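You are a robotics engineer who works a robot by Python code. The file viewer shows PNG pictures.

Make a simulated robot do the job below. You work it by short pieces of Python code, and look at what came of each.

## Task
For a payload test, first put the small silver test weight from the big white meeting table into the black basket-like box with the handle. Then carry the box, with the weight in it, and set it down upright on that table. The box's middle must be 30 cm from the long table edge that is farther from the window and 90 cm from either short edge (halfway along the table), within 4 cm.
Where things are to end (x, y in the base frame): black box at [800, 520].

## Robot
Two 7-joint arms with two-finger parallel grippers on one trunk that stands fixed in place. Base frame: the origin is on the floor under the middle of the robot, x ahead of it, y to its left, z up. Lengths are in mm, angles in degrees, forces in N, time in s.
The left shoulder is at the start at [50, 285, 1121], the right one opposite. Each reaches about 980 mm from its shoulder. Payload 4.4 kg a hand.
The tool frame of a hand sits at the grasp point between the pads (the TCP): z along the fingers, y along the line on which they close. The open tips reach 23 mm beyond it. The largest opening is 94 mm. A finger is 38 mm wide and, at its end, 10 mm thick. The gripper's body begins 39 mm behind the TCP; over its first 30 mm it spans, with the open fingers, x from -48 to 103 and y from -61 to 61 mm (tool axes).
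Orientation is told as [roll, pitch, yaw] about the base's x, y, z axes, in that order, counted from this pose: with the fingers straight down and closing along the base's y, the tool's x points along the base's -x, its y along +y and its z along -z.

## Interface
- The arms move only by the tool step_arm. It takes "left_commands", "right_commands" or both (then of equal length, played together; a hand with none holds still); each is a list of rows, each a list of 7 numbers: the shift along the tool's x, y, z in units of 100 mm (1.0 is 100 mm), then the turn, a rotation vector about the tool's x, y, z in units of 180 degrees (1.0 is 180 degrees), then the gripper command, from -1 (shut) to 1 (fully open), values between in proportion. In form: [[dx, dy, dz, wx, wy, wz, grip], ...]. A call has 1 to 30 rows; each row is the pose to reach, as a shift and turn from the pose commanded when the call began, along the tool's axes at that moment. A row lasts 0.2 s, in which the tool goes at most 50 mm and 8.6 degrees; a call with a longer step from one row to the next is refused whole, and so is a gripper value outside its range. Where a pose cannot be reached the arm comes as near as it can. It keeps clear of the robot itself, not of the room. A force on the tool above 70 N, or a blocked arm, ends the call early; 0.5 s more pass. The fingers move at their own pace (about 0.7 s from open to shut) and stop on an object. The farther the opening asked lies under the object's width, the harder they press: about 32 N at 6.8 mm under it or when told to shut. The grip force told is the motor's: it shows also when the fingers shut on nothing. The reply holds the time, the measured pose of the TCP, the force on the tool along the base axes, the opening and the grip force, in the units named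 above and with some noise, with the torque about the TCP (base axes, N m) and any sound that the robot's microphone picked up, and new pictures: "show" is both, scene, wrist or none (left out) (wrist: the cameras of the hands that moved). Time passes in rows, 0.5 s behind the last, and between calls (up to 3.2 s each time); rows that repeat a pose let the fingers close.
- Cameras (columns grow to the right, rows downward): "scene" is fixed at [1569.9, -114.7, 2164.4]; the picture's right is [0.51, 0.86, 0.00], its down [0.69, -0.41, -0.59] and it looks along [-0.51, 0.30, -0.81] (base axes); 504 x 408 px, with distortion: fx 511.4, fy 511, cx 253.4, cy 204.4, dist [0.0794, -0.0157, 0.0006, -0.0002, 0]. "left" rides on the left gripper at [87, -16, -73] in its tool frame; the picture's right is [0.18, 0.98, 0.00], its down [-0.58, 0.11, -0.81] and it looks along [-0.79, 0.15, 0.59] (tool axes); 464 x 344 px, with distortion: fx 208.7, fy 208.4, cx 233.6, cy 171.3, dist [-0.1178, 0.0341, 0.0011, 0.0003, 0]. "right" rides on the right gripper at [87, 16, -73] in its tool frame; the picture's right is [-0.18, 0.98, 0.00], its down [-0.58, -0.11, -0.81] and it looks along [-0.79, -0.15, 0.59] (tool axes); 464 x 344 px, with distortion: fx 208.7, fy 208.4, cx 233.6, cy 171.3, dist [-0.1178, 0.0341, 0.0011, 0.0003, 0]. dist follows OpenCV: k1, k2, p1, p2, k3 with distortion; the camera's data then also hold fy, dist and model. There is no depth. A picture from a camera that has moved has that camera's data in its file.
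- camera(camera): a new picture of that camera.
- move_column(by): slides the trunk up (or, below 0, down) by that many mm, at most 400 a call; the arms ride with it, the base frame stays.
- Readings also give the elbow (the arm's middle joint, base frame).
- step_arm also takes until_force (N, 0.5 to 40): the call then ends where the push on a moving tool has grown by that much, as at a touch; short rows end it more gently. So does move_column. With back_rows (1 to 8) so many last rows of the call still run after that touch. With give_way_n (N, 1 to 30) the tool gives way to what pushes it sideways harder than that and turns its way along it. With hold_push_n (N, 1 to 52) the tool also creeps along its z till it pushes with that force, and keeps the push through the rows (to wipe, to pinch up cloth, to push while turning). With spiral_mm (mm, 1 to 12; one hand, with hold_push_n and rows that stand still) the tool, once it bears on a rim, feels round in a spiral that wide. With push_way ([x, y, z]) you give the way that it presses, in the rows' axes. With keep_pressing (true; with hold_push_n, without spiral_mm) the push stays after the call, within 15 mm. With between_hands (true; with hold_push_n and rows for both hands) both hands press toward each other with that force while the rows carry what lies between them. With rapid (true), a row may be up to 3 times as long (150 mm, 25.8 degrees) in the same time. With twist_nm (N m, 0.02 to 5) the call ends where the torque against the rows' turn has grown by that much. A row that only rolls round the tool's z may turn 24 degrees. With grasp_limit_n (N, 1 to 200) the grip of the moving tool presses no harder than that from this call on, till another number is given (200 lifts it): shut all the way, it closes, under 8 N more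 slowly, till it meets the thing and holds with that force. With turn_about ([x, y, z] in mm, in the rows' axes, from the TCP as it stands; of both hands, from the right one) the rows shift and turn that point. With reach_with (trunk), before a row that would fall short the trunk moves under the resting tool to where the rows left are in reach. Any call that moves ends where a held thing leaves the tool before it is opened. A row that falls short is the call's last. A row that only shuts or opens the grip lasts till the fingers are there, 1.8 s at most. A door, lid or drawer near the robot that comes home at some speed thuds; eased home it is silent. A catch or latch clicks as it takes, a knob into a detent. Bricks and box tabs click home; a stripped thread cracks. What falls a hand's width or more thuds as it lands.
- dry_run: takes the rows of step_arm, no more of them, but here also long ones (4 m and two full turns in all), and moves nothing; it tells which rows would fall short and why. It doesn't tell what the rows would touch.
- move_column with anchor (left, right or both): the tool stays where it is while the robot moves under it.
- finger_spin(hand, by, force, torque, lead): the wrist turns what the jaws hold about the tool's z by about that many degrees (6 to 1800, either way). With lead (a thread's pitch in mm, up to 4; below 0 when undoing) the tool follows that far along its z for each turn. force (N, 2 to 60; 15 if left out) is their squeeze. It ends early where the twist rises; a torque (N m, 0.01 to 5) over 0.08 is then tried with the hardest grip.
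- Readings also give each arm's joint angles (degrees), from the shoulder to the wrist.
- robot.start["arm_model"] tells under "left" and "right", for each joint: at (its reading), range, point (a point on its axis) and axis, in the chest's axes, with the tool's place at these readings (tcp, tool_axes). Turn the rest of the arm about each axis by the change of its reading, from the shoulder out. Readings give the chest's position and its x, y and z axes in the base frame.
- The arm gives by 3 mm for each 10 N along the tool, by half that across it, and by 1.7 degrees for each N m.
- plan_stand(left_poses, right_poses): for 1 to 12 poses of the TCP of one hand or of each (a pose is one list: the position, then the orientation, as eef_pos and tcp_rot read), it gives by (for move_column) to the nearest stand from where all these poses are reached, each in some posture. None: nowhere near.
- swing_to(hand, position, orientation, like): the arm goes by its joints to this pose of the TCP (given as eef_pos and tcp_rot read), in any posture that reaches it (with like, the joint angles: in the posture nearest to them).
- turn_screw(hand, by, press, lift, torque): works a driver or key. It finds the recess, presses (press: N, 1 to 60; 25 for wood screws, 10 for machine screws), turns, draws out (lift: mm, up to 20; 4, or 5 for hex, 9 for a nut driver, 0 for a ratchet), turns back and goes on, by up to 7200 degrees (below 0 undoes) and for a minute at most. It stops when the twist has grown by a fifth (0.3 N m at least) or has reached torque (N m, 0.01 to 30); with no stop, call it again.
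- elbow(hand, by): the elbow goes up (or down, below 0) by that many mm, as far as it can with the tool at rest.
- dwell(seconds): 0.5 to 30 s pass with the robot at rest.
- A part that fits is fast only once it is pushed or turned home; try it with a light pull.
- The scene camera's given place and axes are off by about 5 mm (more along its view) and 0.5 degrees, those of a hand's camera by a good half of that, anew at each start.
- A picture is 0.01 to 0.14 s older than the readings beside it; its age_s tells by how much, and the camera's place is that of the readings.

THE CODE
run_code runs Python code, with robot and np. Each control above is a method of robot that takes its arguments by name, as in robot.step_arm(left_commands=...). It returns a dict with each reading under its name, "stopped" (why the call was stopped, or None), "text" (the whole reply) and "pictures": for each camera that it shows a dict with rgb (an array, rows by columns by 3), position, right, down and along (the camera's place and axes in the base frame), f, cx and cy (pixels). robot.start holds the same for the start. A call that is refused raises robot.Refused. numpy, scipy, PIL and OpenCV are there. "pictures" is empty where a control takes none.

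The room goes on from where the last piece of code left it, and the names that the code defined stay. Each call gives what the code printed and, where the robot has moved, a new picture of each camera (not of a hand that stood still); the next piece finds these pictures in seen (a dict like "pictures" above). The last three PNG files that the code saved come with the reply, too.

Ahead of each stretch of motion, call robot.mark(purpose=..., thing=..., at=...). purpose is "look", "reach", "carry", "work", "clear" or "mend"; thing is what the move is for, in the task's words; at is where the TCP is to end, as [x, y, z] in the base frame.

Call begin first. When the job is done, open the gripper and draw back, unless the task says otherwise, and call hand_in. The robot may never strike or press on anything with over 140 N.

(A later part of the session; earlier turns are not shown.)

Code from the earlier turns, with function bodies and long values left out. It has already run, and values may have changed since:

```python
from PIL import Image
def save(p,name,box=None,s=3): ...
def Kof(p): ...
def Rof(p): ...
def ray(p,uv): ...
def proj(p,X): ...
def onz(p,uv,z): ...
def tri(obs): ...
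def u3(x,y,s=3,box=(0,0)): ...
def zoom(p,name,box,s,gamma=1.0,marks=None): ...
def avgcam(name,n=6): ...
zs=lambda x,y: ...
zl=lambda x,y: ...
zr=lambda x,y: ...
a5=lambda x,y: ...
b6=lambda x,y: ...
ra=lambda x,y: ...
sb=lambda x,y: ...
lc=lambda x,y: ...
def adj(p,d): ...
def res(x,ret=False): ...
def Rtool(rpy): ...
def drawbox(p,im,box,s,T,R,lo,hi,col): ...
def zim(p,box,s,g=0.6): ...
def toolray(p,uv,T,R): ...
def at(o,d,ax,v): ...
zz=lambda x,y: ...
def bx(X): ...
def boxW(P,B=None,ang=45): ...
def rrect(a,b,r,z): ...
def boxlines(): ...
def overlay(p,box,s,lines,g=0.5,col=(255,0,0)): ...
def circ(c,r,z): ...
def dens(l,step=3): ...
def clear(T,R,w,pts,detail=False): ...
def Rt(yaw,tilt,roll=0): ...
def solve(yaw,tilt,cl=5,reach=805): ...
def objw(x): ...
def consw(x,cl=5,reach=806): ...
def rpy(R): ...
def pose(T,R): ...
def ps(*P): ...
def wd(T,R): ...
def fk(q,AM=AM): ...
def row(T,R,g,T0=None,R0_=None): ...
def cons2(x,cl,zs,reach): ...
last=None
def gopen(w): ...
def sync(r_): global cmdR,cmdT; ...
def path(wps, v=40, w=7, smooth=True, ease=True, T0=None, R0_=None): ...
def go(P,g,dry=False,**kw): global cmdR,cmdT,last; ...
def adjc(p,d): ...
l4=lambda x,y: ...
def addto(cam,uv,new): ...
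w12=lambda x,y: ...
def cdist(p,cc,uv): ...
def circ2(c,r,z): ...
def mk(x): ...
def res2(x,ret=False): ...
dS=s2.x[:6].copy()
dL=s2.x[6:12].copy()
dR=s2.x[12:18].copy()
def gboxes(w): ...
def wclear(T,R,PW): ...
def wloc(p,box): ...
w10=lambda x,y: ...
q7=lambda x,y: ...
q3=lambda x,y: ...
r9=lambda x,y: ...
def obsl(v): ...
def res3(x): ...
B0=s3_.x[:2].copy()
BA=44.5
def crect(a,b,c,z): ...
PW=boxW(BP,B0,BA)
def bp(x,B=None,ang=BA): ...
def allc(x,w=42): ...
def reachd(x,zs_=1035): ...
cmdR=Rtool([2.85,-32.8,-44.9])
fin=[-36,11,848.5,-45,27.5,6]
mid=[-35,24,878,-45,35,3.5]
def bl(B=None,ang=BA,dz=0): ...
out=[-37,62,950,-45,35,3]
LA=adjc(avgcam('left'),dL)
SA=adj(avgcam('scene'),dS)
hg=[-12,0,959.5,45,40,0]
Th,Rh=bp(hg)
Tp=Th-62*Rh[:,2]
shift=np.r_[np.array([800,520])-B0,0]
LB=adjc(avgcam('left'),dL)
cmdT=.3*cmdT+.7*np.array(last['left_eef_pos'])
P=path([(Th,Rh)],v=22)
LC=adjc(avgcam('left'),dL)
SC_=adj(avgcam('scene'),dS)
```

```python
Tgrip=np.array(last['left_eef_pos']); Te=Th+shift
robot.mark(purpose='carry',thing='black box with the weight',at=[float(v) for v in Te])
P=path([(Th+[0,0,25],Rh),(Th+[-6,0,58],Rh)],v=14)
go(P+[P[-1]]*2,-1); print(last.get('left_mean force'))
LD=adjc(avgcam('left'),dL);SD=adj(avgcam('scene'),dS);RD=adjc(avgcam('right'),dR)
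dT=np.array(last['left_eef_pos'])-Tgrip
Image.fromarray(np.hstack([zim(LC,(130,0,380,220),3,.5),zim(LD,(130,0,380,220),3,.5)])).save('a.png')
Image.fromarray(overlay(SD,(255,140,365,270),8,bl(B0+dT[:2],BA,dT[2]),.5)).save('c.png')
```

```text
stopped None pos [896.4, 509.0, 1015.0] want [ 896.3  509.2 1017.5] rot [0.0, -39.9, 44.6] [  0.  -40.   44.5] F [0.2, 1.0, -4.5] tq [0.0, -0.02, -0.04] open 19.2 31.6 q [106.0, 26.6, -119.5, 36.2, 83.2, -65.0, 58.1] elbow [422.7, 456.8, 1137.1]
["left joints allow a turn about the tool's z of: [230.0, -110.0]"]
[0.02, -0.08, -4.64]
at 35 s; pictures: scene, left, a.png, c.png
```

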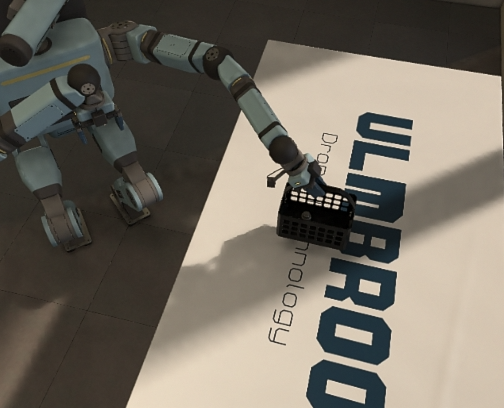

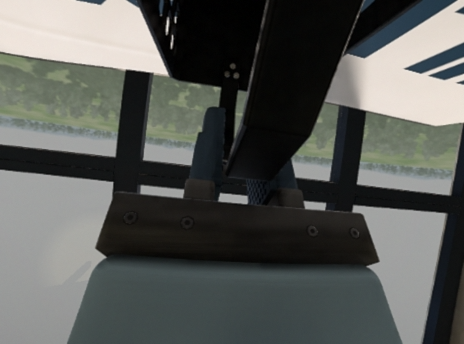

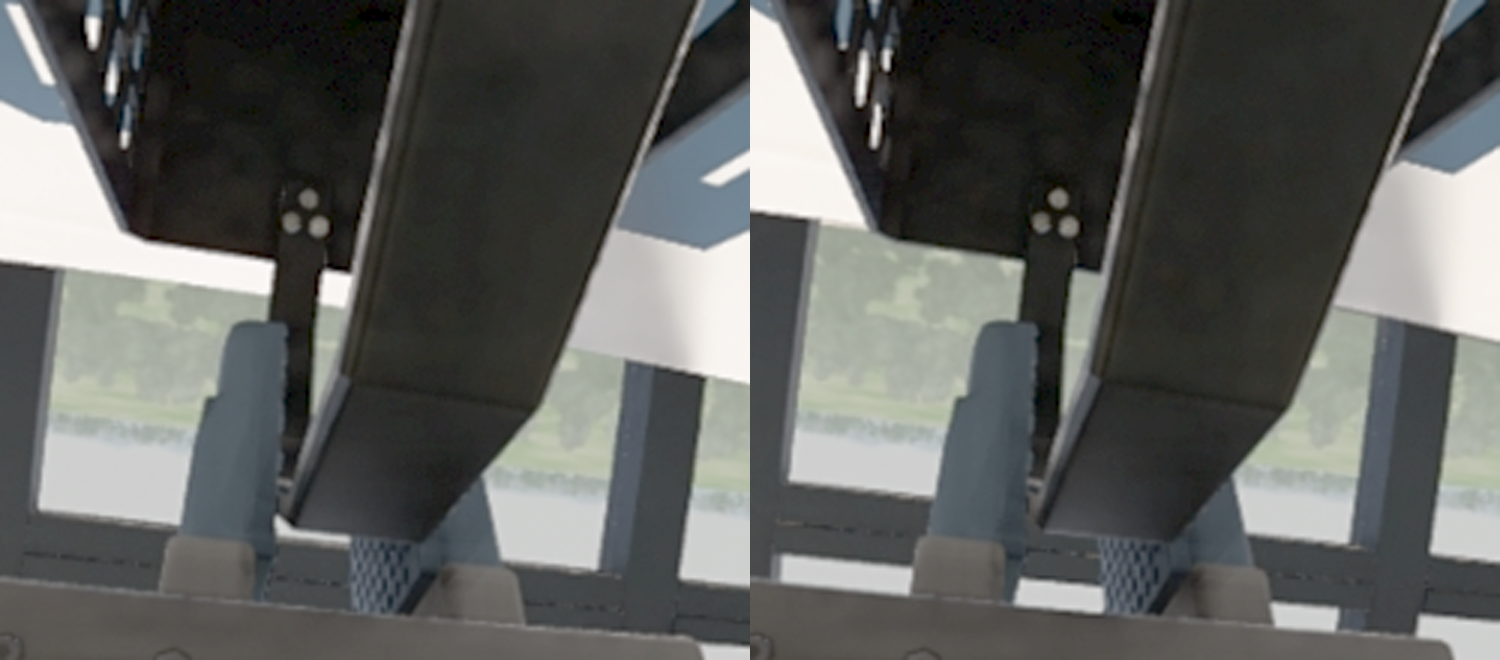

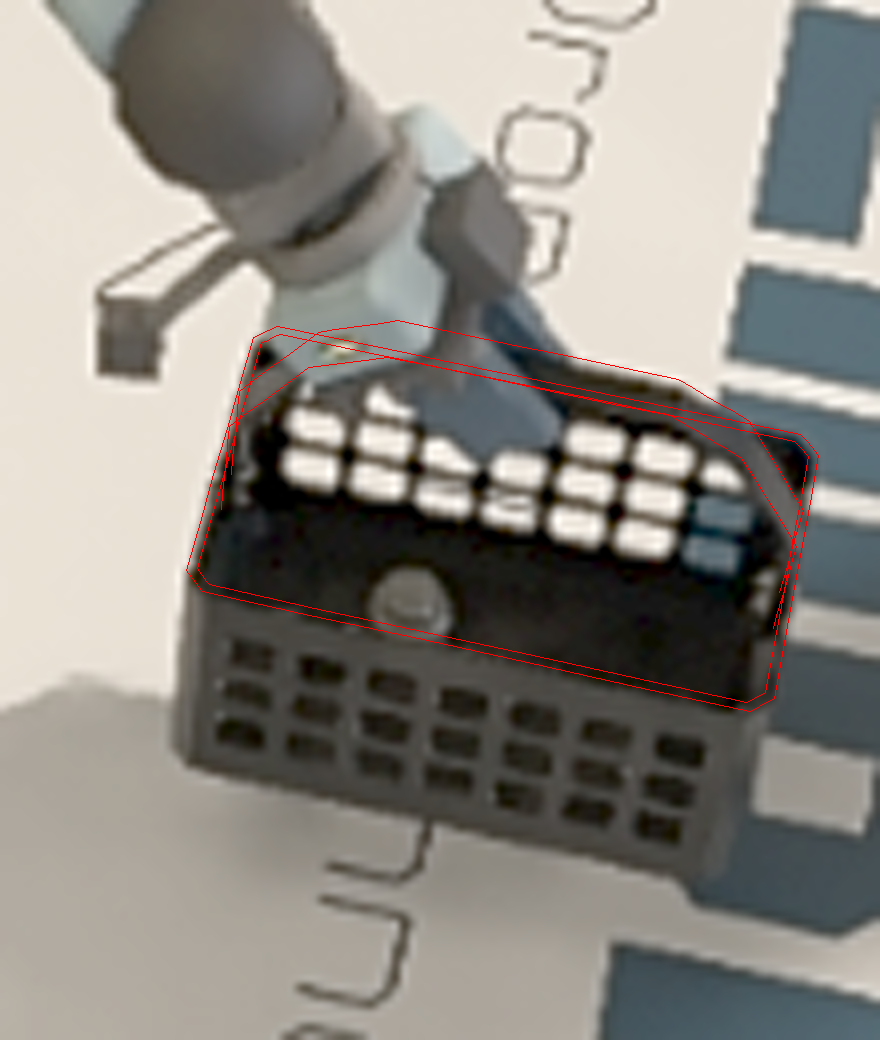

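```python
Te=Th+shift+[0.7,0.7,0]
P=path([(Te+[12,0,58],Rh),(Te+[0,0,40],Rh),(Te+[0,0,9],Rh)],v=20)
go(P,-1)
if not last['stopped']:
    P=[(Te+[0,0,z],Rh) for z in np.arange(6.5,-6,-2)]
    go(P,-1,until_force=4.5)
```

```text
stopped None pos [791.9, 512.7, 969.6] want [792.1 512.3 968.5] rot [-0.2, -40.0, 44.7] [  0.  -40.   44.5] F [-0.2, 0.4, -4.5] tq [-0.04, 0.03, 0.0] open 19.2 32.2 q [111.7, 44.8, -120.7, 72.1, 69.9, -67.7, 77.4] elbow [343.4, 568.5, 1149.2]
["left joints allow a turn about the tool's z of: [250.0, -100.0]"]
stopped stopped in row 7 (left hand): the force on the tool changed by as much as was asked; the commanded pose now lies on the row's line, as far along as the tool got pos [791.9, 510.9, 957.7] want [792.1 512.3 954. ] rot [-0.2, -39.9, 44.7] [  0.  -40.   44.5] F [-0.7, 0.0, -2.1] tq [-0.08, -0.02, 0.03] open 19.2 32.1 q [111.4, 44.5, -121.8, 72.4, 69.9, -66.8, 78.5] elbow [342.5, 566.0, 1146.8]
["left joints allow a turn about the tool's z of: [250.0, -100.0]", "stopped in row 7 (left hand): the force on the tool changed by as much as was asked; the commanded pose now lies on the row's line, as far along as the tool got"]
at 39 s; pictures: scene, left
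```

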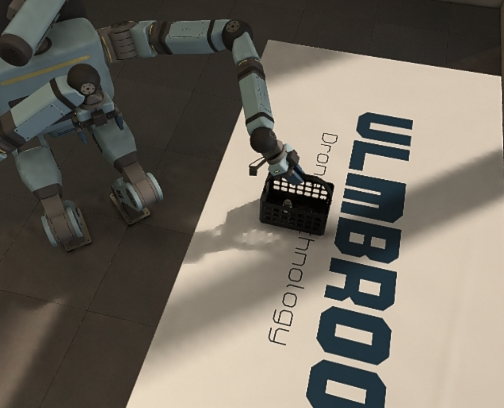

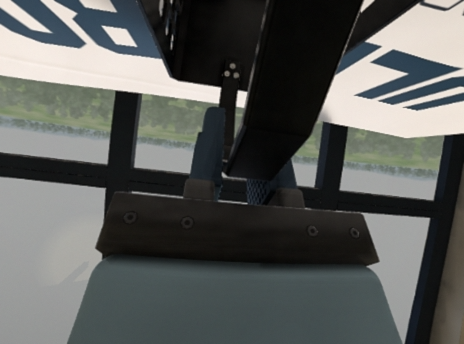

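```python
T0=cmdT.copy();R_=cmdR.copy(); Tend=T0-130*R_[:,2]+[-20,0,30]
robot.mark(purpose='clear',thing='black box',at=[float(v) for v in Tend])
P=[(T0,R_)]*3+path([(T0-60*R_[:,2],R_),(Tend,R_)],v=30)
go(P,[gopen(30),gopen(45),gopen(60)]+list(np.minimum(1,np.linspace(gopen(68),1.3,len(P)-3))))
LE=adjc(avgcam('left'),dL);SE=adj(avgcam('scene'),dS);RE=adjc(avgcam('right'),dR)
Bt=np.array([800.,520.])
Image.fromarray(np.hstack([zim(SE,(245,155,345,250),8,.55),overlay(SE,(245,155,345,250),8,bl(Bt),.55)])).save('a.png')
Image.fromarray(overlay(LE,(100,0,400,160),5,bl(Bt),.5)).save('b.png')
Image.fromarray(overlay(RE,(344,30,464,190),7,bl(Bt),.5)).save('c.png')
```

```text
stopped None pos [711.2, 454.5, 1086.8] want [ 712.3  452.6 1087.4] rot [-0.5, -40.2, 44.6] [ -0.2 -39.9  44.7] F [0.1, 0.1, 0.1] tq [-0.01, 0.0, 0.01] open 94.0 0.0 q [125.0, 48.6, -118.6, 88.1, 72.7, -82.0, 81.2] elbow [295.3, 585.3, 1205.0]
["left joints allow a turn about the tool's z of: [250.0, -90.0]"]
at 43 s; pictures: scene, left, a.png, b.png, c.png
```

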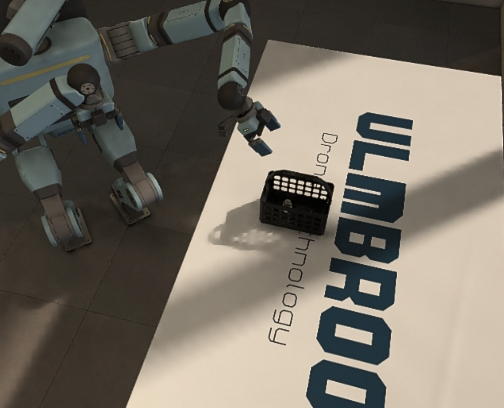

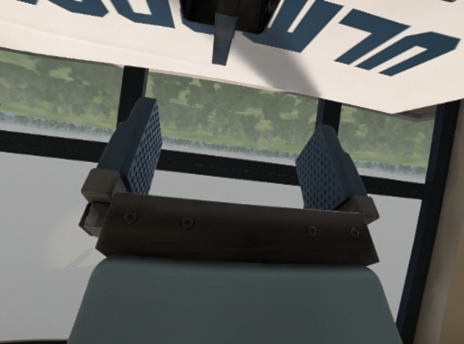

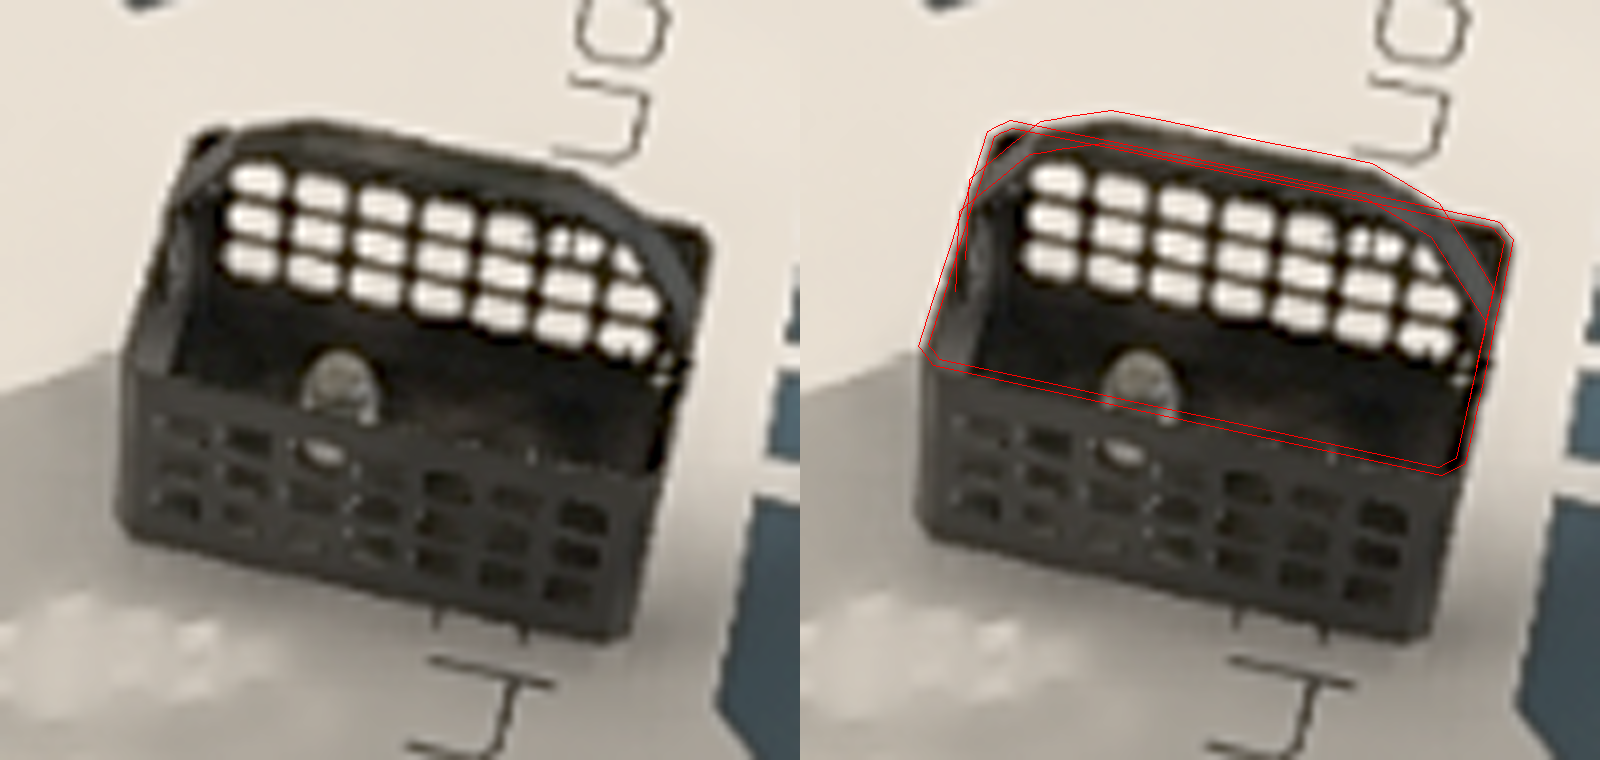

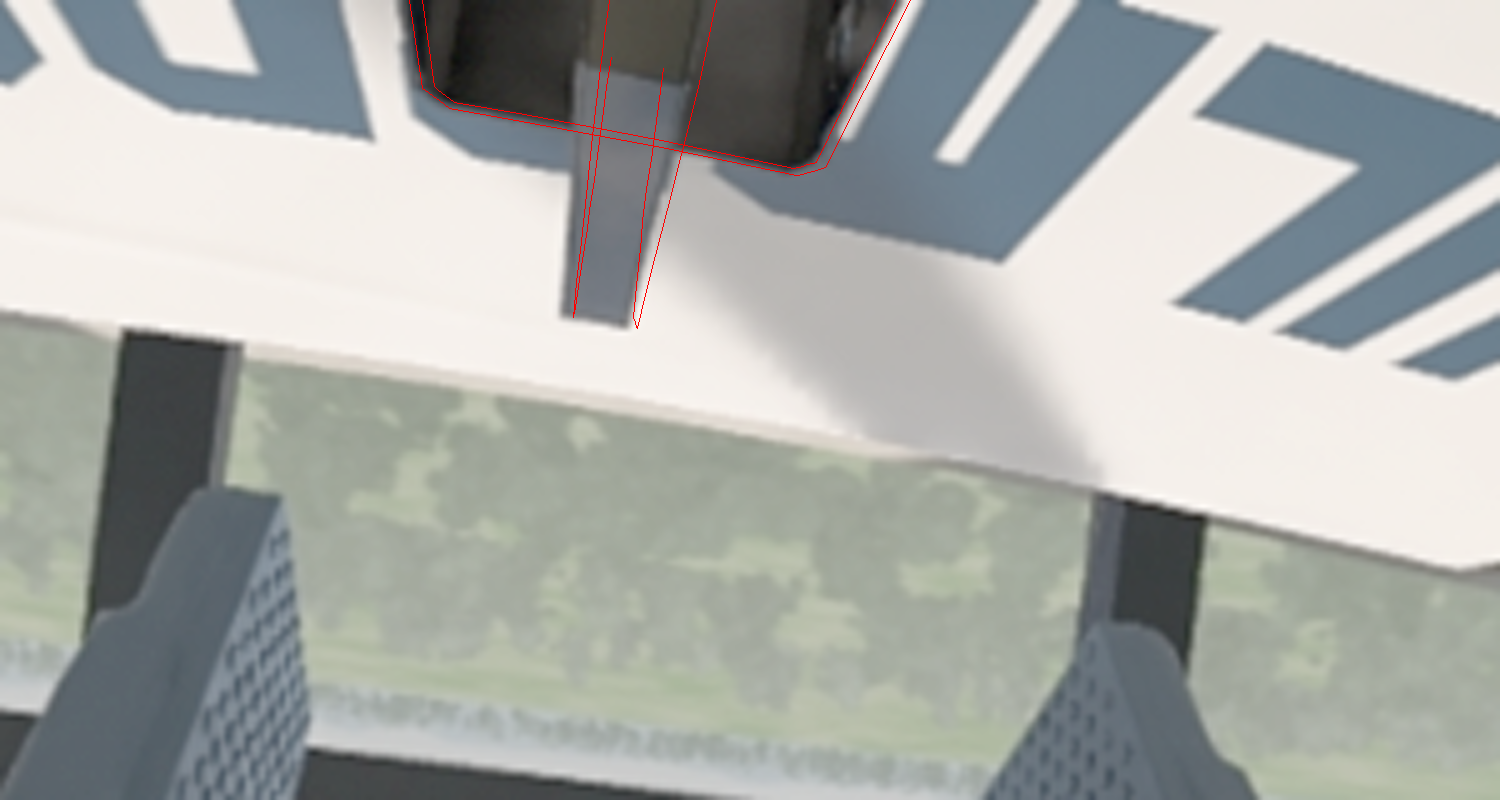

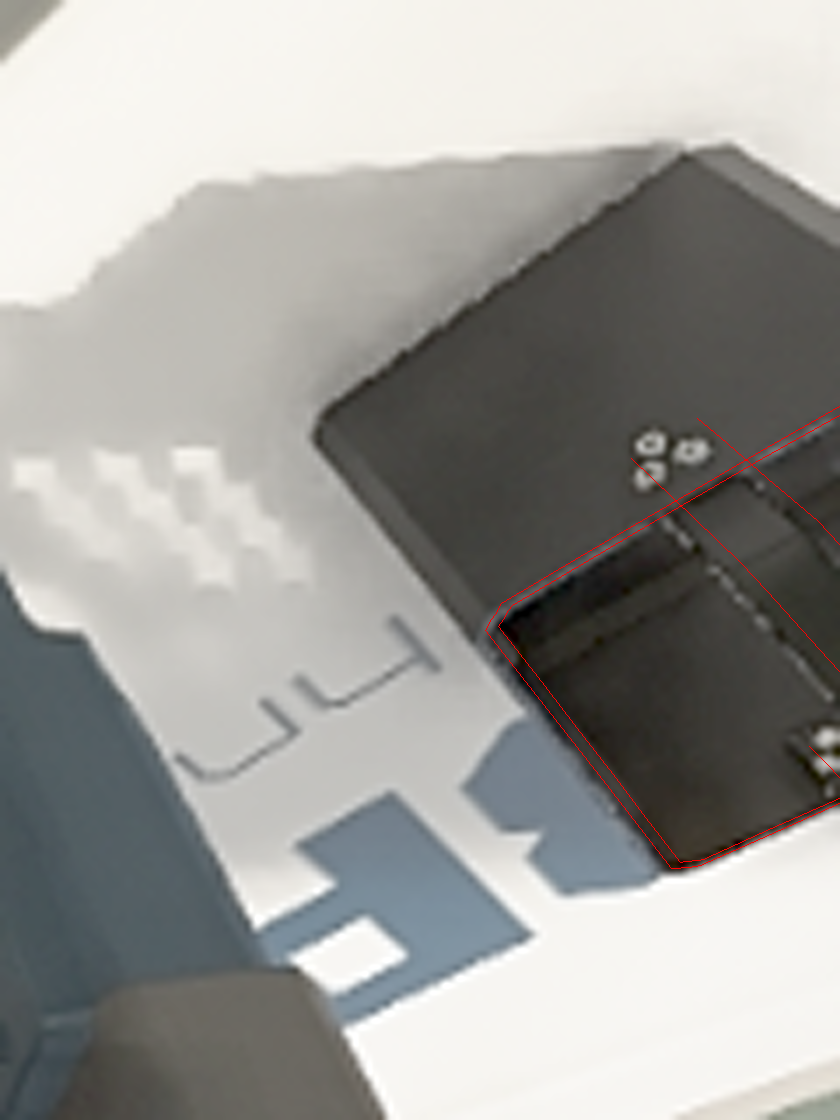

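Request:
hand_in()

```text
Handed in.
```

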